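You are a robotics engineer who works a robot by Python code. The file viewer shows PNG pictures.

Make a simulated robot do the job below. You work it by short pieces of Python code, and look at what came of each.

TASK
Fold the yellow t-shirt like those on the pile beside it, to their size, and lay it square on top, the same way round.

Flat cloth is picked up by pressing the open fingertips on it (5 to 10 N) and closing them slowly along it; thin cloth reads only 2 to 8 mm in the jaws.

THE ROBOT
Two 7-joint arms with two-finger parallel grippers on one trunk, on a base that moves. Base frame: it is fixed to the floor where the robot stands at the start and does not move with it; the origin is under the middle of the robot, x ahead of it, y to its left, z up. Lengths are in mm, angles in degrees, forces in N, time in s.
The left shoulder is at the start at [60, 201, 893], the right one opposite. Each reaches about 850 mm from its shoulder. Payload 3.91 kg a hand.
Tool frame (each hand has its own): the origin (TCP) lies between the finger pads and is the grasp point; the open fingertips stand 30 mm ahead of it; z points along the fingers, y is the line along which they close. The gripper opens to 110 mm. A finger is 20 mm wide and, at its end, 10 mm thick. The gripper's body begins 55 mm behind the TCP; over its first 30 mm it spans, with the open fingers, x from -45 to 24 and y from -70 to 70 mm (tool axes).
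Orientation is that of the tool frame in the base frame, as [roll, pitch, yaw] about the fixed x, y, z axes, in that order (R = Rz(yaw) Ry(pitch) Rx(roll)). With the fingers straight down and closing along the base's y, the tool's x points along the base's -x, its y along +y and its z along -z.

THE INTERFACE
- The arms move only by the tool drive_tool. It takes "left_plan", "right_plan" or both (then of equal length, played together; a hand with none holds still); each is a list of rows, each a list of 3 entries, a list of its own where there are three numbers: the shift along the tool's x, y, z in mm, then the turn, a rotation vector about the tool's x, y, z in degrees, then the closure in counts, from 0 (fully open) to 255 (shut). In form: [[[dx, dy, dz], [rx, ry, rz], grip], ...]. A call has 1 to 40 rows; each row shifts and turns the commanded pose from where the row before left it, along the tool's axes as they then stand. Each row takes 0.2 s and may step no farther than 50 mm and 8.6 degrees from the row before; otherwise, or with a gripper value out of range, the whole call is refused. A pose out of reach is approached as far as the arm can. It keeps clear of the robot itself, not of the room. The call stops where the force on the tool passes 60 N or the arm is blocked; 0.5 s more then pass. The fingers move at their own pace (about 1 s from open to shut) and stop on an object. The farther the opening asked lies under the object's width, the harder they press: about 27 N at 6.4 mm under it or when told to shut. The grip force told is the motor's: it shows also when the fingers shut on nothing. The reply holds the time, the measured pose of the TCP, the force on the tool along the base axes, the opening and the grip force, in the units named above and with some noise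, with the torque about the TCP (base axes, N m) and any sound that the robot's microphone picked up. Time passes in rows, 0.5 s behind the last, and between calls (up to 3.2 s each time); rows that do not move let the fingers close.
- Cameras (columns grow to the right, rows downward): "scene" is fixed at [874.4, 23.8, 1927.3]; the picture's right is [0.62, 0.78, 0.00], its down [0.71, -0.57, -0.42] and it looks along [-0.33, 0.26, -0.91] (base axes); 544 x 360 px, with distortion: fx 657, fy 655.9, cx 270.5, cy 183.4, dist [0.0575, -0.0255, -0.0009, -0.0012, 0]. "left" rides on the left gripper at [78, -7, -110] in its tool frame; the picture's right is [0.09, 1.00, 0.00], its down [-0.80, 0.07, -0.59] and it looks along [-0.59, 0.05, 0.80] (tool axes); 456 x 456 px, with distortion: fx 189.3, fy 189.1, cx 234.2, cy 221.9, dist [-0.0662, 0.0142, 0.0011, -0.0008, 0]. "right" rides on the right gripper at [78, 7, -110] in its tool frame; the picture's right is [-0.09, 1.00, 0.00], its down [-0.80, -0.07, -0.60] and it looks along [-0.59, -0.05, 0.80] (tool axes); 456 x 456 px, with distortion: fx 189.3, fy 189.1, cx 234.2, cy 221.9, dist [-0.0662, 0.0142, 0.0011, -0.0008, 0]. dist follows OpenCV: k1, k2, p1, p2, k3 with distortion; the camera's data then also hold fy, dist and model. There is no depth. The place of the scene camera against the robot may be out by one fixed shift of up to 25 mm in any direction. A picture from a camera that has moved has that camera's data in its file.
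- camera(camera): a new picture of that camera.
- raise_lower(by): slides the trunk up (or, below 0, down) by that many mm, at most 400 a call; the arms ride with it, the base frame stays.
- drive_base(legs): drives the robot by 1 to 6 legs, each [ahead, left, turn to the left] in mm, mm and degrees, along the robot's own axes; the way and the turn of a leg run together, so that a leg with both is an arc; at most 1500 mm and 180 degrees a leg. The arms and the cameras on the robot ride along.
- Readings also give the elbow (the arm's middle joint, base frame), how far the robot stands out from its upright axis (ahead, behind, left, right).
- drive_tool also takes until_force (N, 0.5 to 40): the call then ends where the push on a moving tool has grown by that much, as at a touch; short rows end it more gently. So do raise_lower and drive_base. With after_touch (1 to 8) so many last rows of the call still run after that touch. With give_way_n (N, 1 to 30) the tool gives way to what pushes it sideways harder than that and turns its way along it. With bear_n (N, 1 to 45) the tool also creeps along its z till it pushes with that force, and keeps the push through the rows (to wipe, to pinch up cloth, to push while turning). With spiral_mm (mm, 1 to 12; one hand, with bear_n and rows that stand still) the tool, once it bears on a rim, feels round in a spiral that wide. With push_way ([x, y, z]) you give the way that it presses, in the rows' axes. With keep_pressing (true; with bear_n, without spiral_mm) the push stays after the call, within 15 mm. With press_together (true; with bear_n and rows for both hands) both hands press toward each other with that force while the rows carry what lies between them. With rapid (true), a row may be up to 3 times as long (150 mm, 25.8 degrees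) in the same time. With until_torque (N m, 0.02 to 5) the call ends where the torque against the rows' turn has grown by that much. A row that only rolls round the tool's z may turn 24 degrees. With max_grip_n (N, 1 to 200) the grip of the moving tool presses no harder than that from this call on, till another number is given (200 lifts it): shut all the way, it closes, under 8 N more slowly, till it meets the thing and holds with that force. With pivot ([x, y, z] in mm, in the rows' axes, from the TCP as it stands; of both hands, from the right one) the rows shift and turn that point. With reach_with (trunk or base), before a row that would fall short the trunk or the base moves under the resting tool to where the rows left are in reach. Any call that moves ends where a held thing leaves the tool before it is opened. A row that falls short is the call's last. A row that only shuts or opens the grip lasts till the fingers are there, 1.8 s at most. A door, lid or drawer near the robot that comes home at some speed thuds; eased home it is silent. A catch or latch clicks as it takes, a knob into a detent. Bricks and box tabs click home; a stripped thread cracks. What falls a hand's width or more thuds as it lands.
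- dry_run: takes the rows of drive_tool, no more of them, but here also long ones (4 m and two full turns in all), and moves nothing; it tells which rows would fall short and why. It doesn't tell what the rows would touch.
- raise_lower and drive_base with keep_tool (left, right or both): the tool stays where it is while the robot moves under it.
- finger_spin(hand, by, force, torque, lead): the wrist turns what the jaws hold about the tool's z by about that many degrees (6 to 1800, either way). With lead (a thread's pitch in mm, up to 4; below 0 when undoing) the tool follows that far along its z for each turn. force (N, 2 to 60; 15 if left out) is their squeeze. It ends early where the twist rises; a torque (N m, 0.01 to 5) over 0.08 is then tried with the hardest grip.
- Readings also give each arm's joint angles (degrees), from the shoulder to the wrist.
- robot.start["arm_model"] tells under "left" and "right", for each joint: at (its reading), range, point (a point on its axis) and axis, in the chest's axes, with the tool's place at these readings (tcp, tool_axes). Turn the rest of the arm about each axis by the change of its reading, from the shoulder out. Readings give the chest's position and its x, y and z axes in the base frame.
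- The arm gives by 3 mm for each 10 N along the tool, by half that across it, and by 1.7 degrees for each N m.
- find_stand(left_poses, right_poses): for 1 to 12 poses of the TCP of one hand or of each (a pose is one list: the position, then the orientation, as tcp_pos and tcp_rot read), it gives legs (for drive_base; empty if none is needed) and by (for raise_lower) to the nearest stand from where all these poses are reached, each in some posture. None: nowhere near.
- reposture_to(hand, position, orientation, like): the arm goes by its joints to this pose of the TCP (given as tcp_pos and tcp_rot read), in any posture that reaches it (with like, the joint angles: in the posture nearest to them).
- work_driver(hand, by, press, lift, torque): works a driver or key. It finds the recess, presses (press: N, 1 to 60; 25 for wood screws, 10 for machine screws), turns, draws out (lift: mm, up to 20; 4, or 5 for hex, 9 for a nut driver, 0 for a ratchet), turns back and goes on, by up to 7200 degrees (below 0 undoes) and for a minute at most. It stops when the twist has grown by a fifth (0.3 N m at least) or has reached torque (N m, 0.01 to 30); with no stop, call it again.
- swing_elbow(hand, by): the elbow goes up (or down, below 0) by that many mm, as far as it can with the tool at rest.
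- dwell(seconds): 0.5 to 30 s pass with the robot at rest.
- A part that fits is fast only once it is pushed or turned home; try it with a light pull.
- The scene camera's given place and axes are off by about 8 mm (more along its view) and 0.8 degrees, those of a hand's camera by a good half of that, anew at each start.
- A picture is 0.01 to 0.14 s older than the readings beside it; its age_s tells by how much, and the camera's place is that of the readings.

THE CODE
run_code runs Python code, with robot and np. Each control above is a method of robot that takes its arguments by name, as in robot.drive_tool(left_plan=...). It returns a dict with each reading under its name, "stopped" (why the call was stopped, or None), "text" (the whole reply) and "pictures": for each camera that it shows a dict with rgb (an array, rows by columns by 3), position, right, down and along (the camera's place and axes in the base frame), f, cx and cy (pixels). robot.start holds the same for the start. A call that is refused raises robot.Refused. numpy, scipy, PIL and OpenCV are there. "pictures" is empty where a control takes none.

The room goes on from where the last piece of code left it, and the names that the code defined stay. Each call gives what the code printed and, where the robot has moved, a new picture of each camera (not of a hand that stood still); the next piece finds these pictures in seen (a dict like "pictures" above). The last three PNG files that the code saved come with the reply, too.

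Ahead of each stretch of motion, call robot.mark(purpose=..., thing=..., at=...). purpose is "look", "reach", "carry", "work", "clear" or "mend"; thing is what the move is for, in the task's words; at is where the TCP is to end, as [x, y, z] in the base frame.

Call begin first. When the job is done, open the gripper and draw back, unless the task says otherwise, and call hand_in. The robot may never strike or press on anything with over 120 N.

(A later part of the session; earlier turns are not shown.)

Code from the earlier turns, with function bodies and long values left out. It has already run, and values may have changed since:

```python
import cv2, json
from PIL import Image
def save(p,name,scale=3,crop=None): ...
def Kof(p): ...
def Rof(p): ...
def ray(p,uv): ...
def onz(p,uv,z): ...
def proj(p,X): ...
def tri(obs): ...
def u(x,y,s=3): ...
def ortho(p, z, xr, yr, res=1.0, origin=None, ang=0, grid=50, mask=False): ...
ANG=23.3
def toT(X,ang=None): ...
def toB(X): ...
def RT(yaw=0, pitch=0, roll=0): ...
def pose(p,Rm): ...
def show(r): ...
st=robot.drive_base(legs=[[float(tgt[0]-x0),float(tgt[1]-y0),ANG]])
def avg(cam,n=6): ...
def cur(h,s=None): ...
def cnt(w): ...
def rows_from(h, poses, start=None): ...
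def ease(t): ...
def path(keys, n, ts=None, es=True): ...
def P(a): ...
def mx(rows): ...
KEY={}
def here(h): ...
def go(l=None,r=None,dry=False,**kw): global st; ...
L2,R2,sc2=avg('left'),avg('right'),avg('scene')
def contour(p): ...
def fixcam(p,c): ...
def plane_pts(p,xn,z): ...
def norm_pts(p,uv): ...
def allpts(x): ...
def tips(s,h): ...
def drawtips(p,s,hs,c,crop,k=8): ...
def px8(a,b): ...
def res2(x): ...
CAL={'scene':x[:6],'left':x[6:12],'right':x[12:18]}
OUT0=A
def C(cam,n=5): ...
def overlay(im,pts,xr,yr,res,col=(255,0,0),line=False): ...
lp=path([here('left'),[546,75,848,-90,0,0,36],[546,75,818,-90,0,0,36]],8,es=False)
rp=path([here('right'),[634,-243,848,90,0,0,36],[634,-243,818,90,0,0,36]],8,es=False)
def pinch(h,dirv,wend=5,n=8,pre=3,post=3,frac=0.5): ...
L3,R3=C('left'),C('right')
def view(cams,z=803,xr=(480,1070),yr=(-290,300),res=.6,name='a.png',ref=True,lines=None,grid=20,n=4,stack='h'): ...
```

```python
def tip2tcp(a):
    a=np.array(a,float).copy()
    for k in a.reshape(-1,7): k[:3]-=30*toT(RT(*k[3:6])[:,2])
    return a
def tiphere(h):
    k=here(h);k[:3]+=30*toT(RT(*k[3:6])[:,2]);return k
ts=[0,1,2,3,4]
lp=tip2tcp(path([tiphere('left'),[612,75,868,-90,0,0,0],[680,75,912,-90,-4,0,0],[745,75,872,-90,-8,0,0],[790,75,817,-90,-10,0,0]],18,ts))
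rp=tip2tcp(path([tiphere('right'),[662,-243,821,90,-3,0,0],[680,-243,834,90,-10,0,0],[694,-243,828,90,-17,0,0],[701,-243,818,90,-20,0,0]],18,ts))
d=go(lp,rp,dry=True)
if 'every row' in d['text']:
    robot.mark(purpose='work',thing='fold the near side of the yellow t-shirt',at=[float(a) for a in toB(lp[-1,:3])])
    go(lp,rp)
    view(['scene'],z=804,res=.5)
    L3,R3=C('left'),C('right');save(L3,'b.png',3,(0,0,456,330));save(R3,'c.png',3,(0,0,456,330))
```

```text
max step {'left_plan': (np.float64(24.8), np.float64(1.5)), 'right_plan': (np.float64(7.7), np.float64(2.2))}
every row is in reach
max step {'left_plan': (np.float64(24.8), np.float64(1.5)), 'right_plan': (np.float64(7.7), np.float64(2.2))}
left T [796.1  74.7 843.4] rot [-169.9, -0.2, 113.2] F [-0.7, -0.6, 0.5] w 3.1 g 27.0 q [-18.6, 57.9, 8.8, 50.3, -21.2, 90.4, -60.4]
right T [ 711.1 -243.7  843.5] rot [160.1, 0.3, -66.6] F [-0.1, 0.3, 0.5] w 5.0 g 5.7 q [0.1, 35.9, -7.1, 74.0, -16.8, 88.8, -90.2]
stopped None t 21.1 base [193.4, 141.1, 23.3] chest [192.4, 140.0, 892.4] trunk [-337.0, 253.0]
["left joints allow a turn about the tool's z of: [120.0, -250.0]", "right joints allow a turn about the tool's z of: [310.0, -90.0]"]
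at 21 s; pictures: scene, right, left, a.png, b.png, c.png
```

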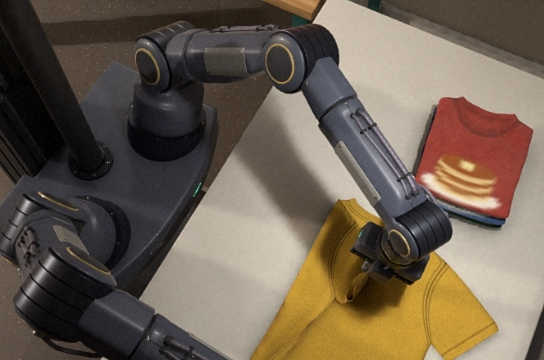

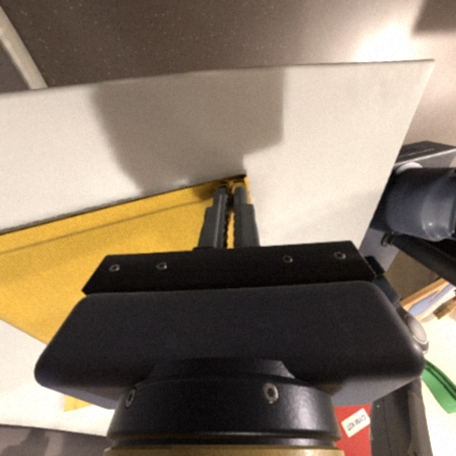

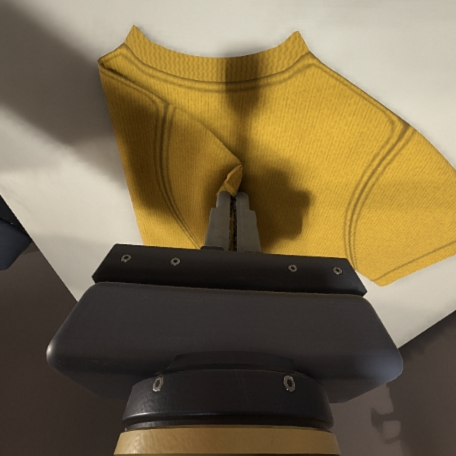

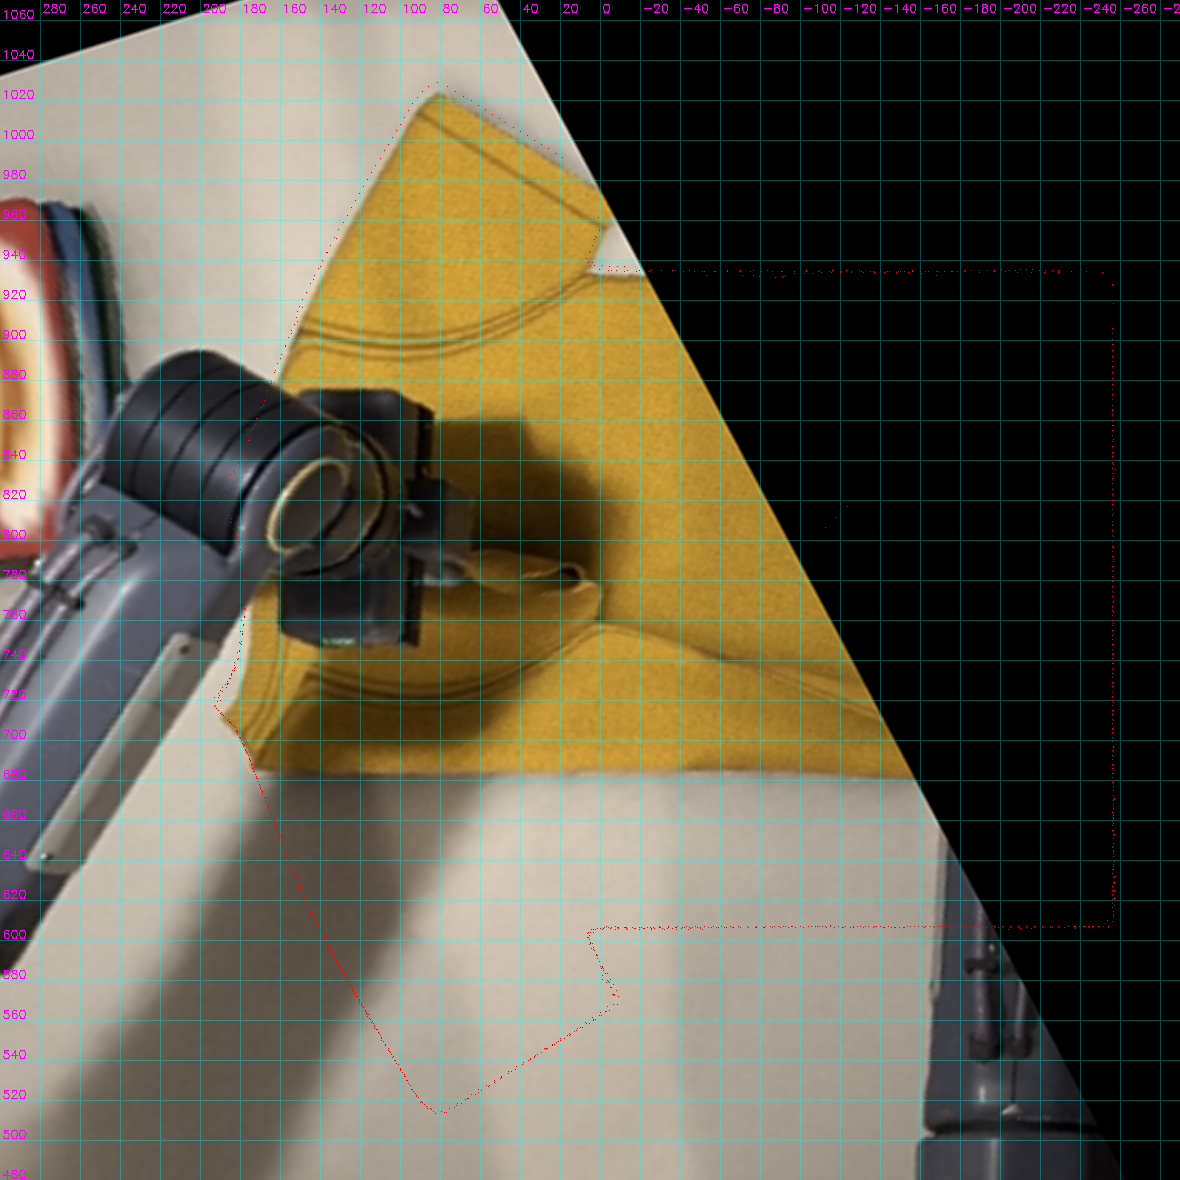

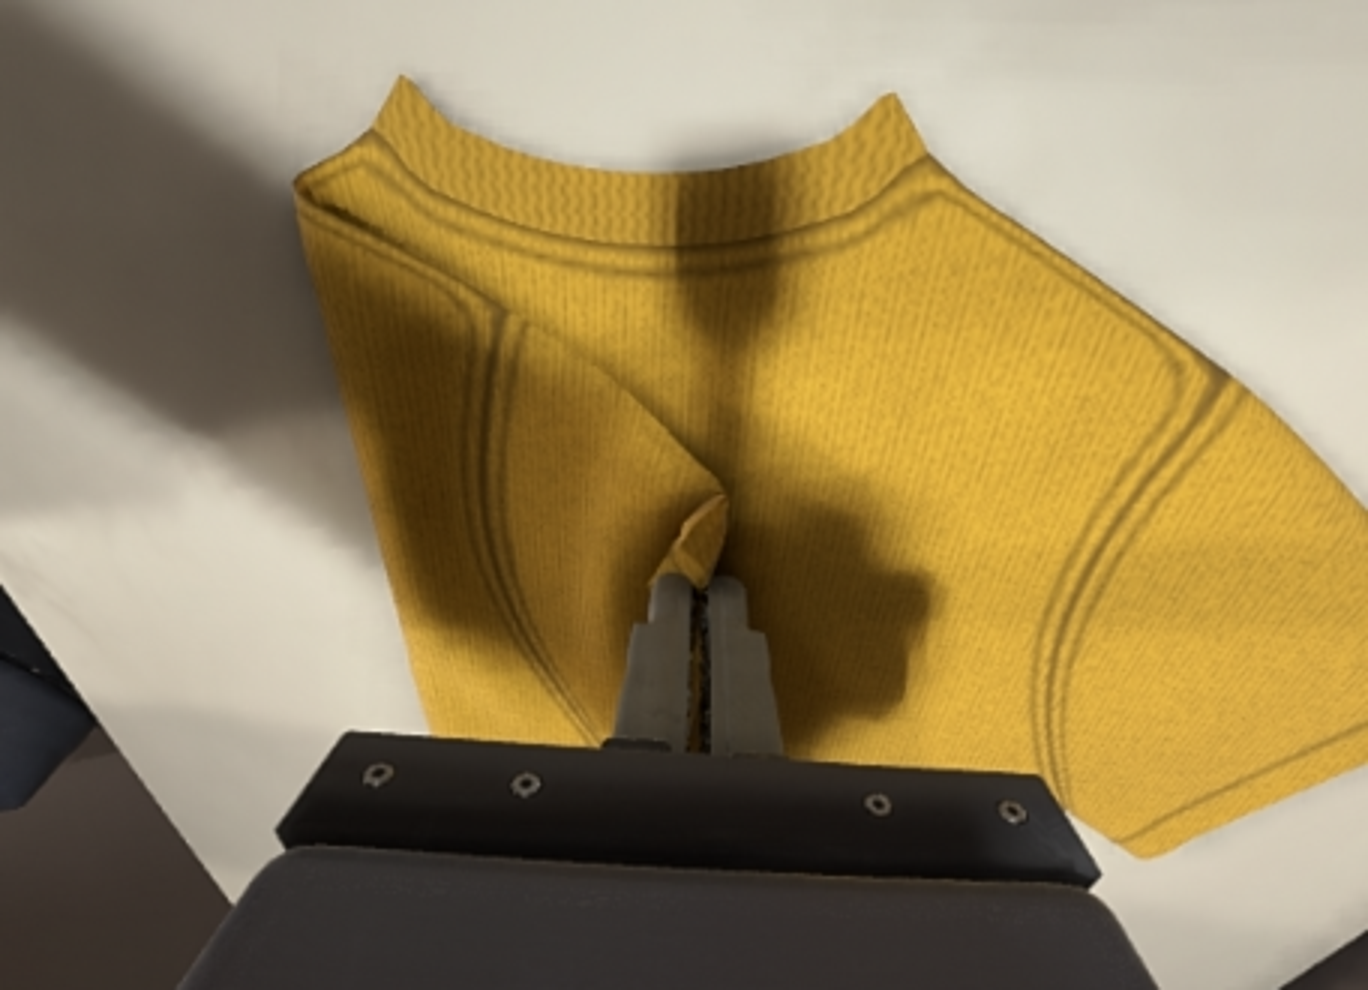

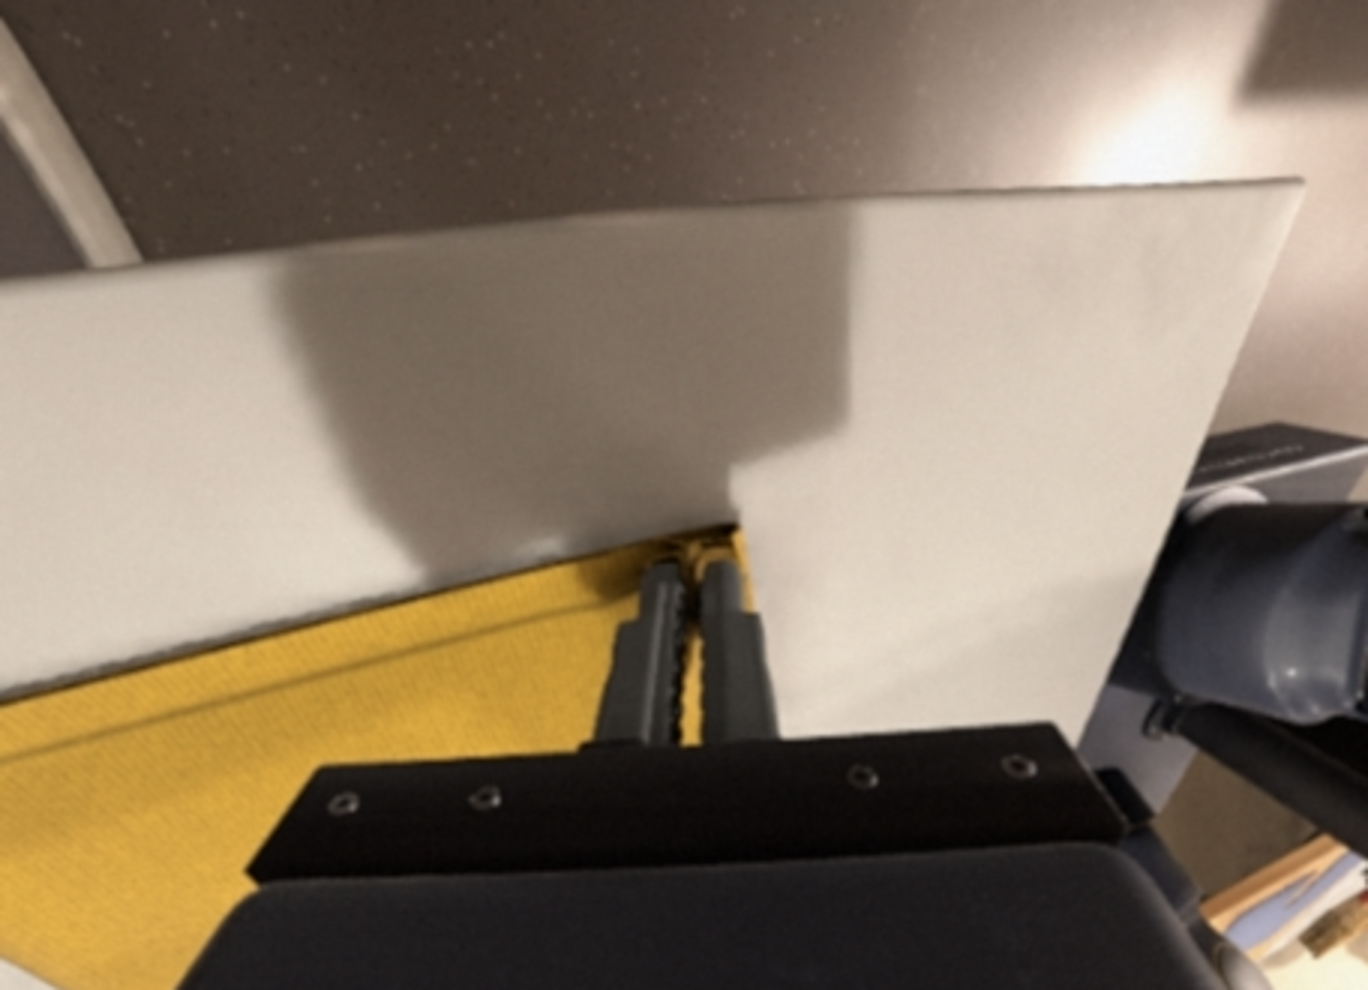

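```python
view(['right'],z=806,xr=(620,820),yr=(-290,-150),res=.25,name='a.png',grid=10)
robot.mark(purpose='clear',thing='near side of the yellow t-shirt',at=[float(a) for a in toB([850,75,845])])
k1,k2=here('left'),here('right');k1[6]=12;k2[6]=13
go([k1]*3,[k2]*3)
L3,R3=C('left'),C('right')
Image.fromarray(np.hstack([cv2.resize(p['rgb'][140:260,170:300],None,fx=6,fy=6,interpolation=cv2.INTER_CUBIC) for p in (L3,R3)])).save('b.png')
```

```text
max step {'left_plan': (np.float64(0.0), np.float64(0.2)), 'right_plan': (np.float64(0.0), np.float64(0.3))}
left T [796.   75.  843.8] rot [-170.1, 0.2, 113.3] F [0.0, -0.3, 0.7] w 10.4 g 0.1 q [-18.4, 57.6, 8.9, 50.8, -21.1, 89.8, -60.4]
right T [ 711.  -243.7  843.6] rot [159.6, 0.1, -66.6] F [-0.1, 0.1, 0.3] w 12.9 g 0.0 q [0.0, 36.2, -7.2, 73.7, -16.9, 89.4, -90.1]
stopped None t 21.9 base [193.4, 141.1, 23.3] chest [192.4, 140.0, 892.3] trunk [-337.0, 253.0]
["left joints allow a turn about the tool's z of: [120.0, -260.0]", "right joints allow a turn about the tool's z of: [310.0, -90.0]"]
at 22 s; pictures: scene, right, left, a.png, b.png
```

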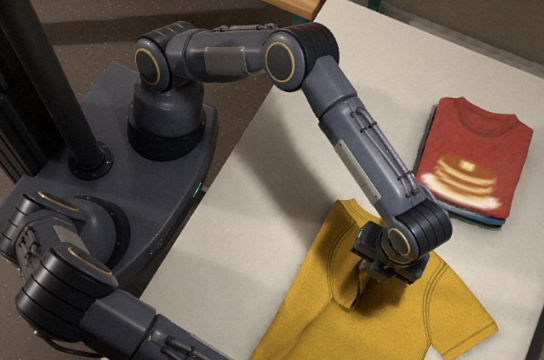

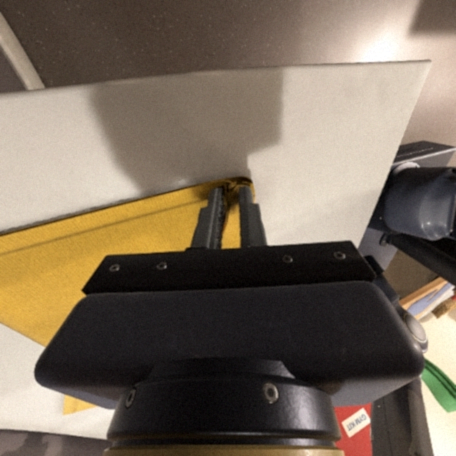

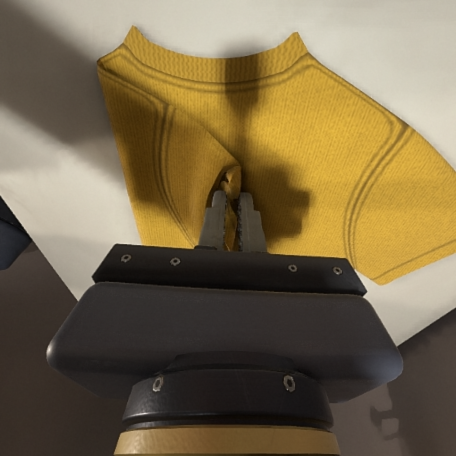

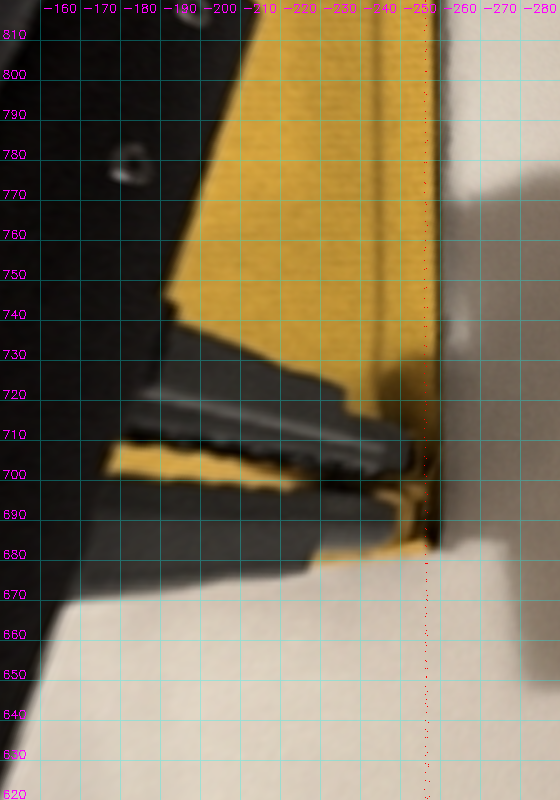

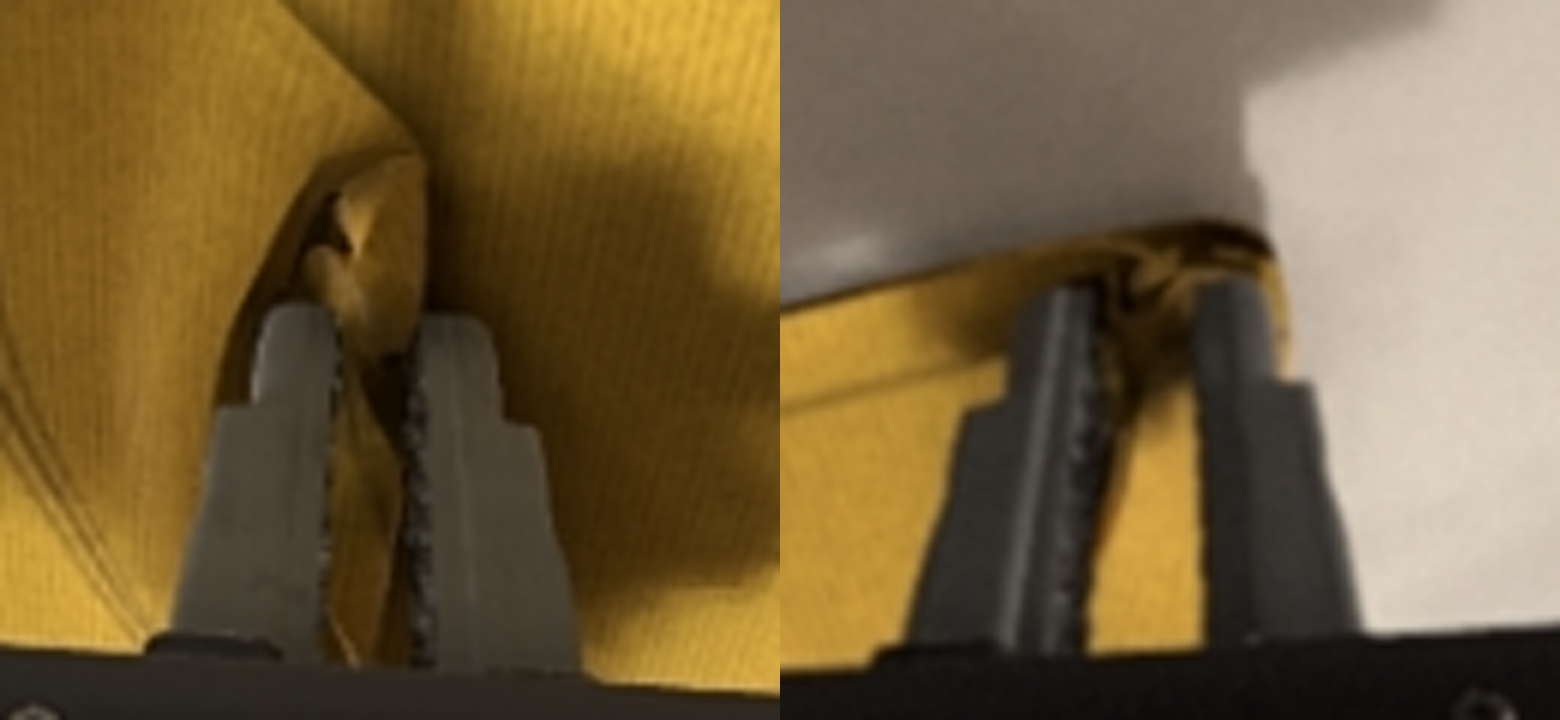

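```python
ts=[0,1,2,3,4]
lp=tip2tcp(path([tiphere('left'),[811,75,814,-90,-7,0,30],[833,75,815,-90,-4,0,36],[856,75,819,-90,0,0,36],[870,75,850,-90,3,0,36]],14,ts,es=False))
rp=tip2tcp(path([tiphere('right'),[721,-243,815,90,-15,0,30],[743,-243,815,90,-10,0,36],[766,-243,819,90,-4,0,36],[800,-243,860,90,0,0,36]],14,ts,es=False))
d=go(lp,rp,dry=True)
if 'every row' in d['text']:
    go(lp,rp)
    view(['scene'],z=804,res=.5)
    L3,R3=C('left'),C('right');save(L3,'b.png',3,(0,0,456,330));save(R3,'c.png',3,(0,0,456,330))
```

```text
max step {'left_plan': (np.float64(12.5), np.float64(1.2)), 'right_plan': (np.float64(19.4), np.float64(1.8))}
every row is in reach
max step {'left_plan': (np.float64(12.5), np.float64(1.2)), 'right_plan': (np.float64(19.4), np.float64(1.8))}
left T [869.2  74.6 879.5] rot [177.1, -0.3, 113.3] F [-0.3, -0.3, -0.1] w 35.3 g 0.0 q [-20.6, 63.3, 6.6, 32.6, -25.7, 90.0, -65.2]
right T [ 800.1 -242.4  890.3] rot [-180.0, -0.2, -66.7] F [-0.1, -0.1, 0.0] w 33.9 g 0.0 q [-1.1, 36.4, -5.0, 62.6, -17.6, 80.3, -90.3]
stopped None t 25.4 base [193.4, 141.1, 23.3] chest [192.6, 140.0, 892.3] trunk [-337.0, 253.0]
["left joints allow a turn about the tool's z of: [110.0, -250.0]", "right joints allow a turn about the tool's z of: [300.0, -90.0]"]
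at 25 s; pictures: scene, right, left, a.png, b.png, c.png
```

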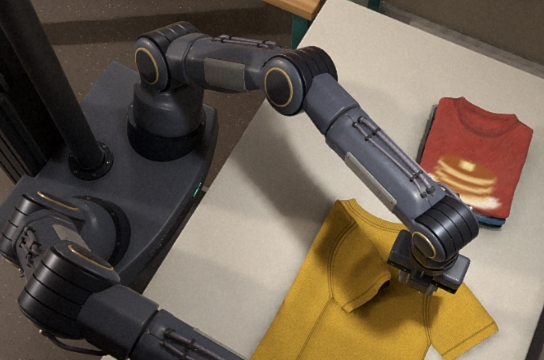

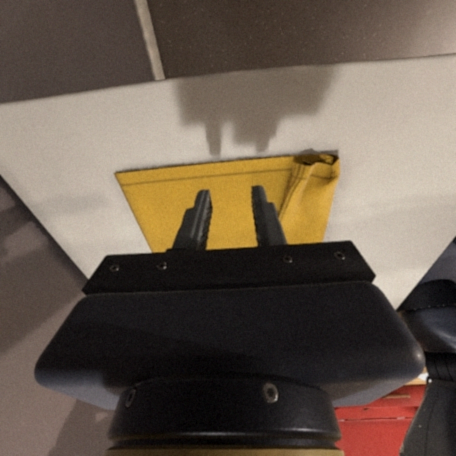

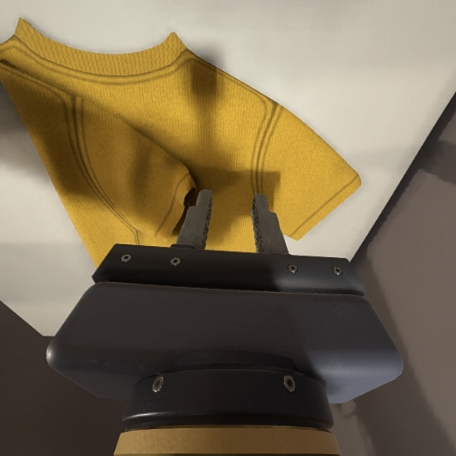

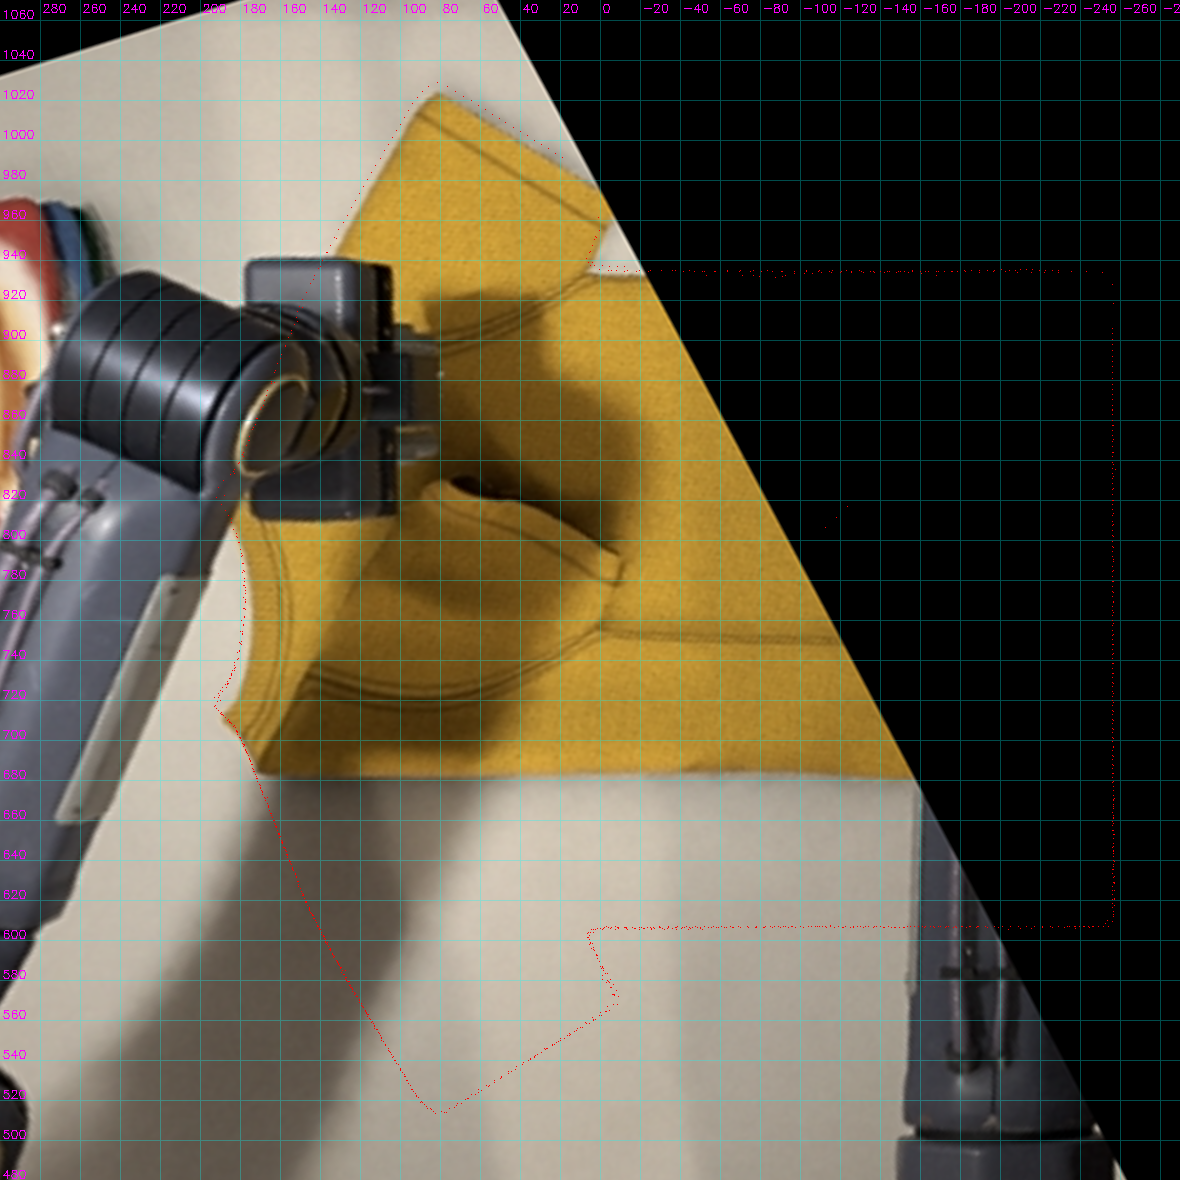

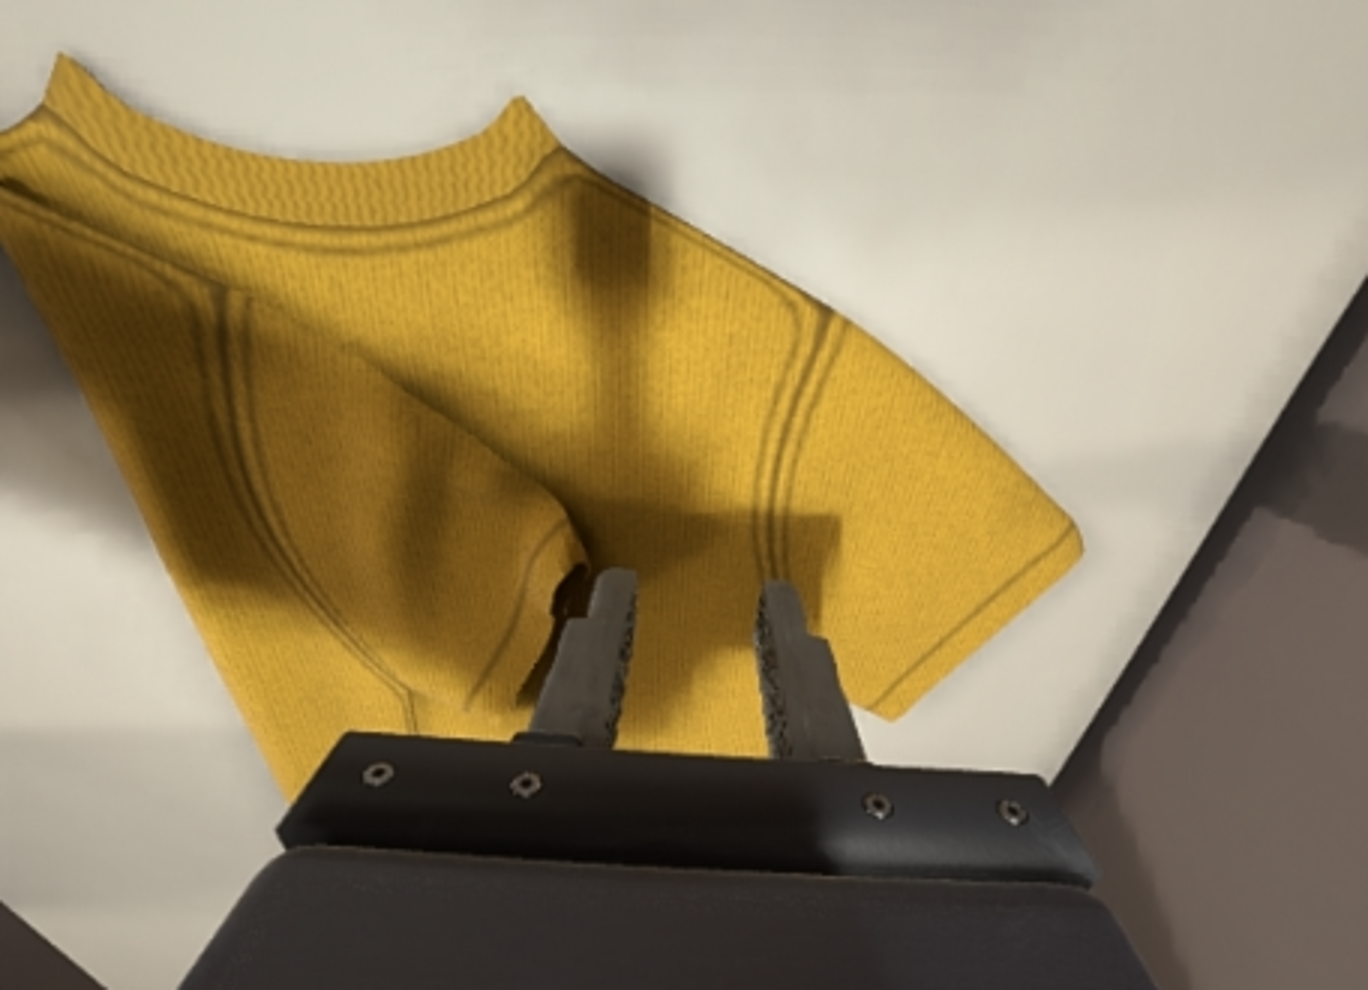

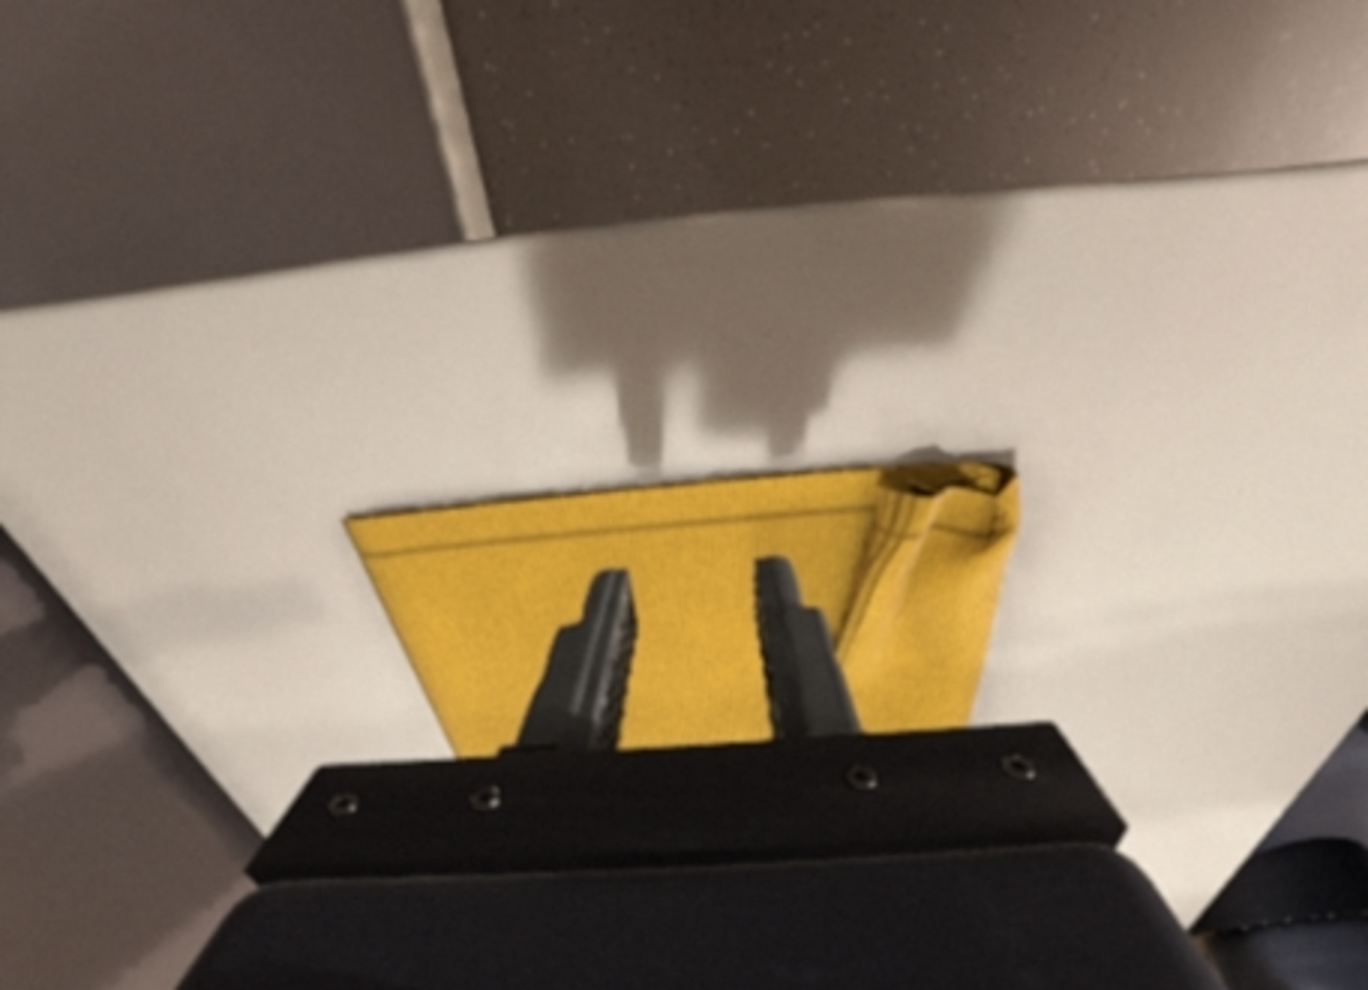

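```python
L4,R4=C('left',8),C('right',8)
save(R4,'a.png',10,(260,135,360,245));save(L4,'b.png',10,(120,140,220,250))
view([R4],z=806,xr=(640,960),yr=(-290,-130),res=.3,name='c.png',grid=10)
```

```text
at 25 s; pictures: a.png, b.png, c.png
```

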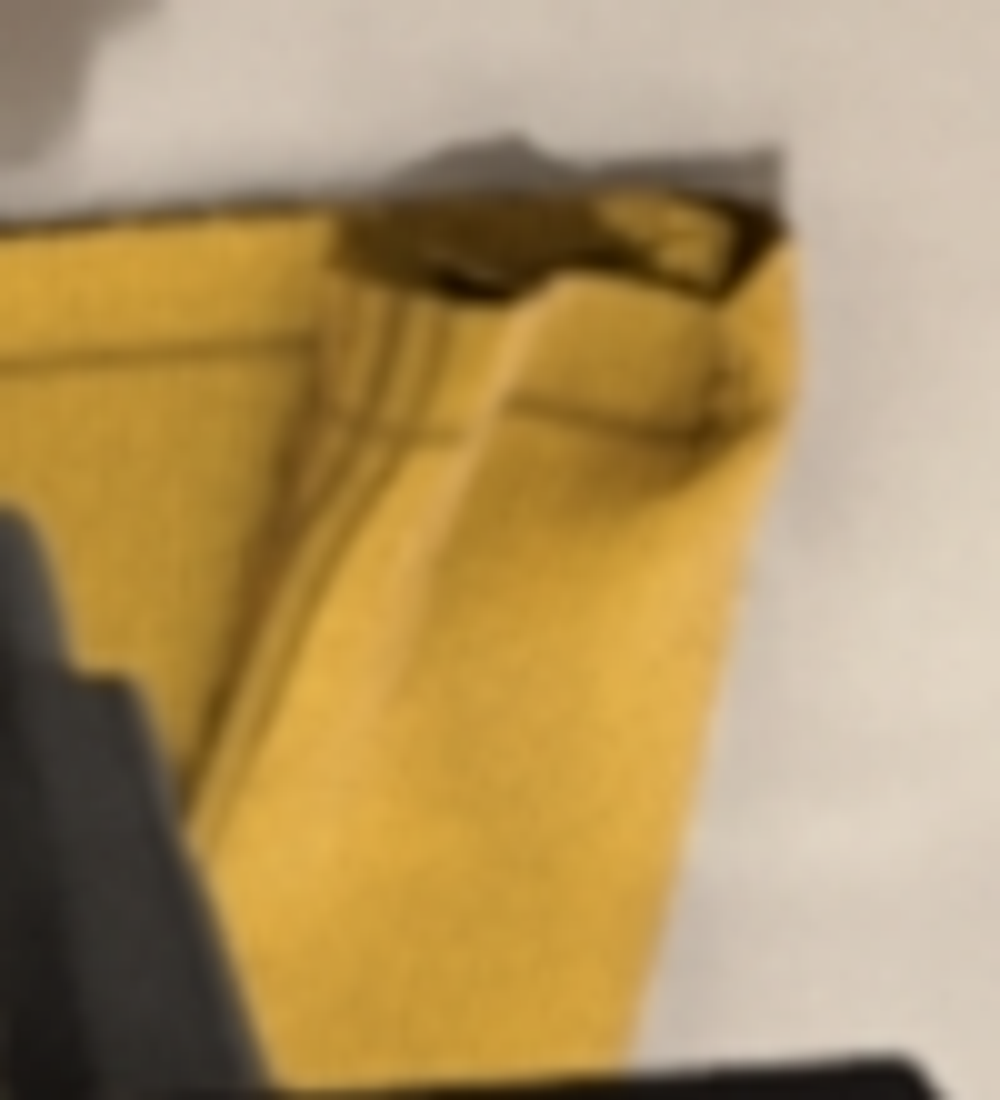

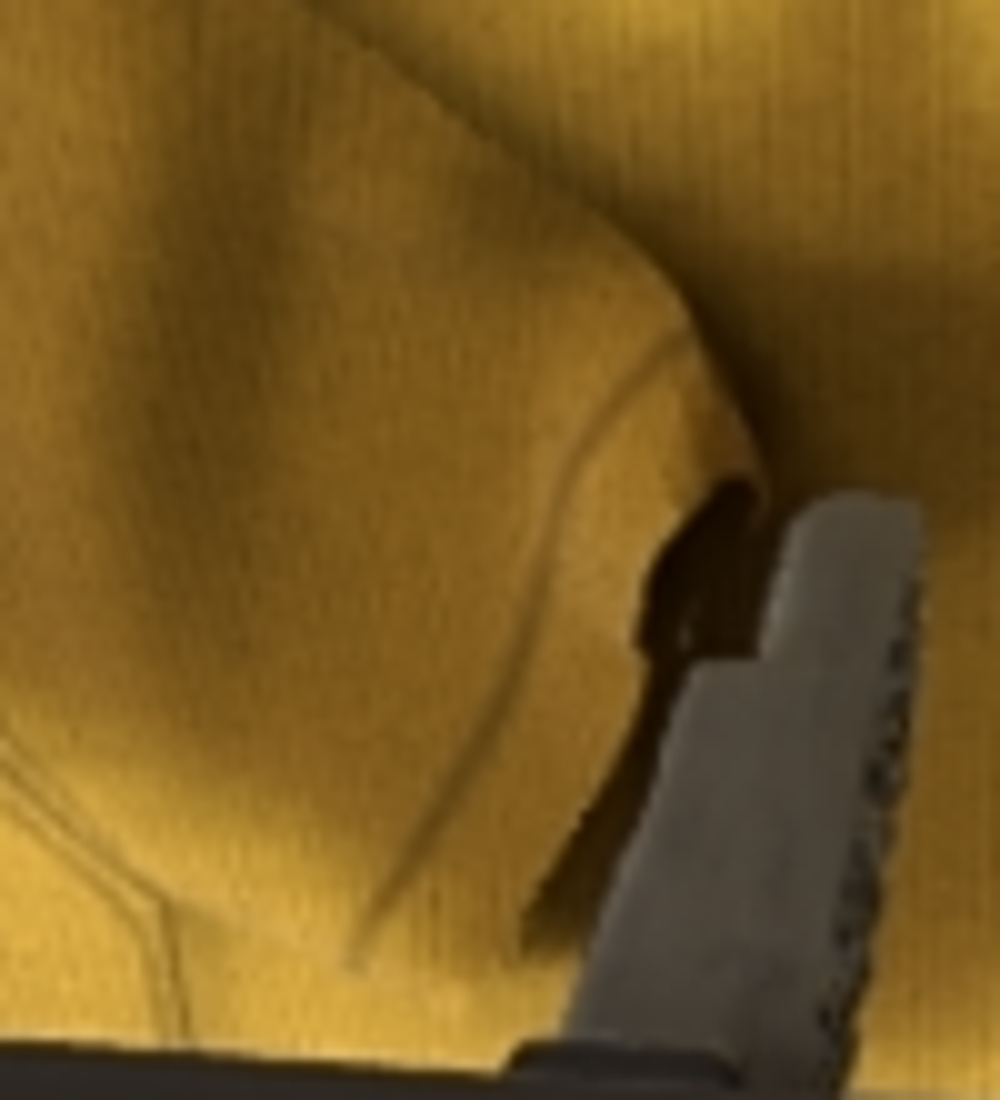

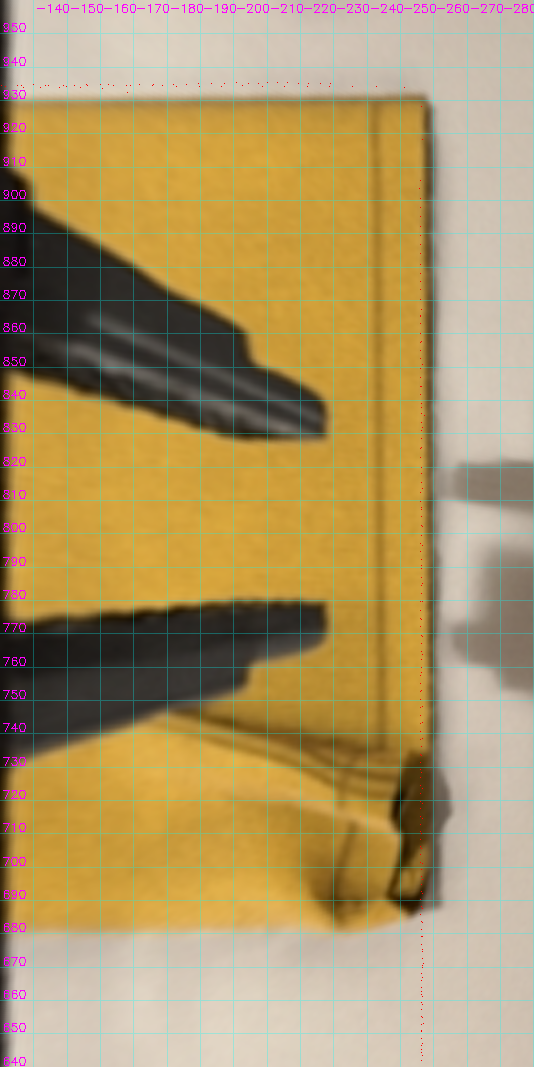

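```python
cS=fixcam(sc2,CAL['scene']);cL=fixcam(L2,CAL['left']);cR=fixcam(R2,CAL['right'])
X,e=tri([(cS,u(591,568)),(cL,u(426,342))]);print('LED',toT(X).round(),e)
for zt in (680,700,720,740):
    a=onz(cS,u(490,490,4),zt);o,d=ray(cS,u(520,560,4));t=np.linalg.norm(a[:2]-o[:2])/np.linalg.norm(d[:2]);print(zt,a.round(),(o+d*t).round())
g=lambda p:(255*(p['rgb']/255.)**0.5).astype(np.uint8)
save(g(R4),'a.png',5,(340,180,456,456));save(g(sc2),'b.png',5,(0,40,240,360));save(g(L2),'c.png',4,(0,0,180,320))
```

```text
LED [408. 112. 683.] [1.0, 1.0]
680 [100. 234. 680.] [100. 236. 603.]
700 [112. 230. 700.] [113. 232. 624.]
720 [125. 227. 720.] [125. 228. 645.]
740 [137. 223. 740.] [138. 225. 667.]
at 25 s; pictures: a.png, b.png, c.png
```

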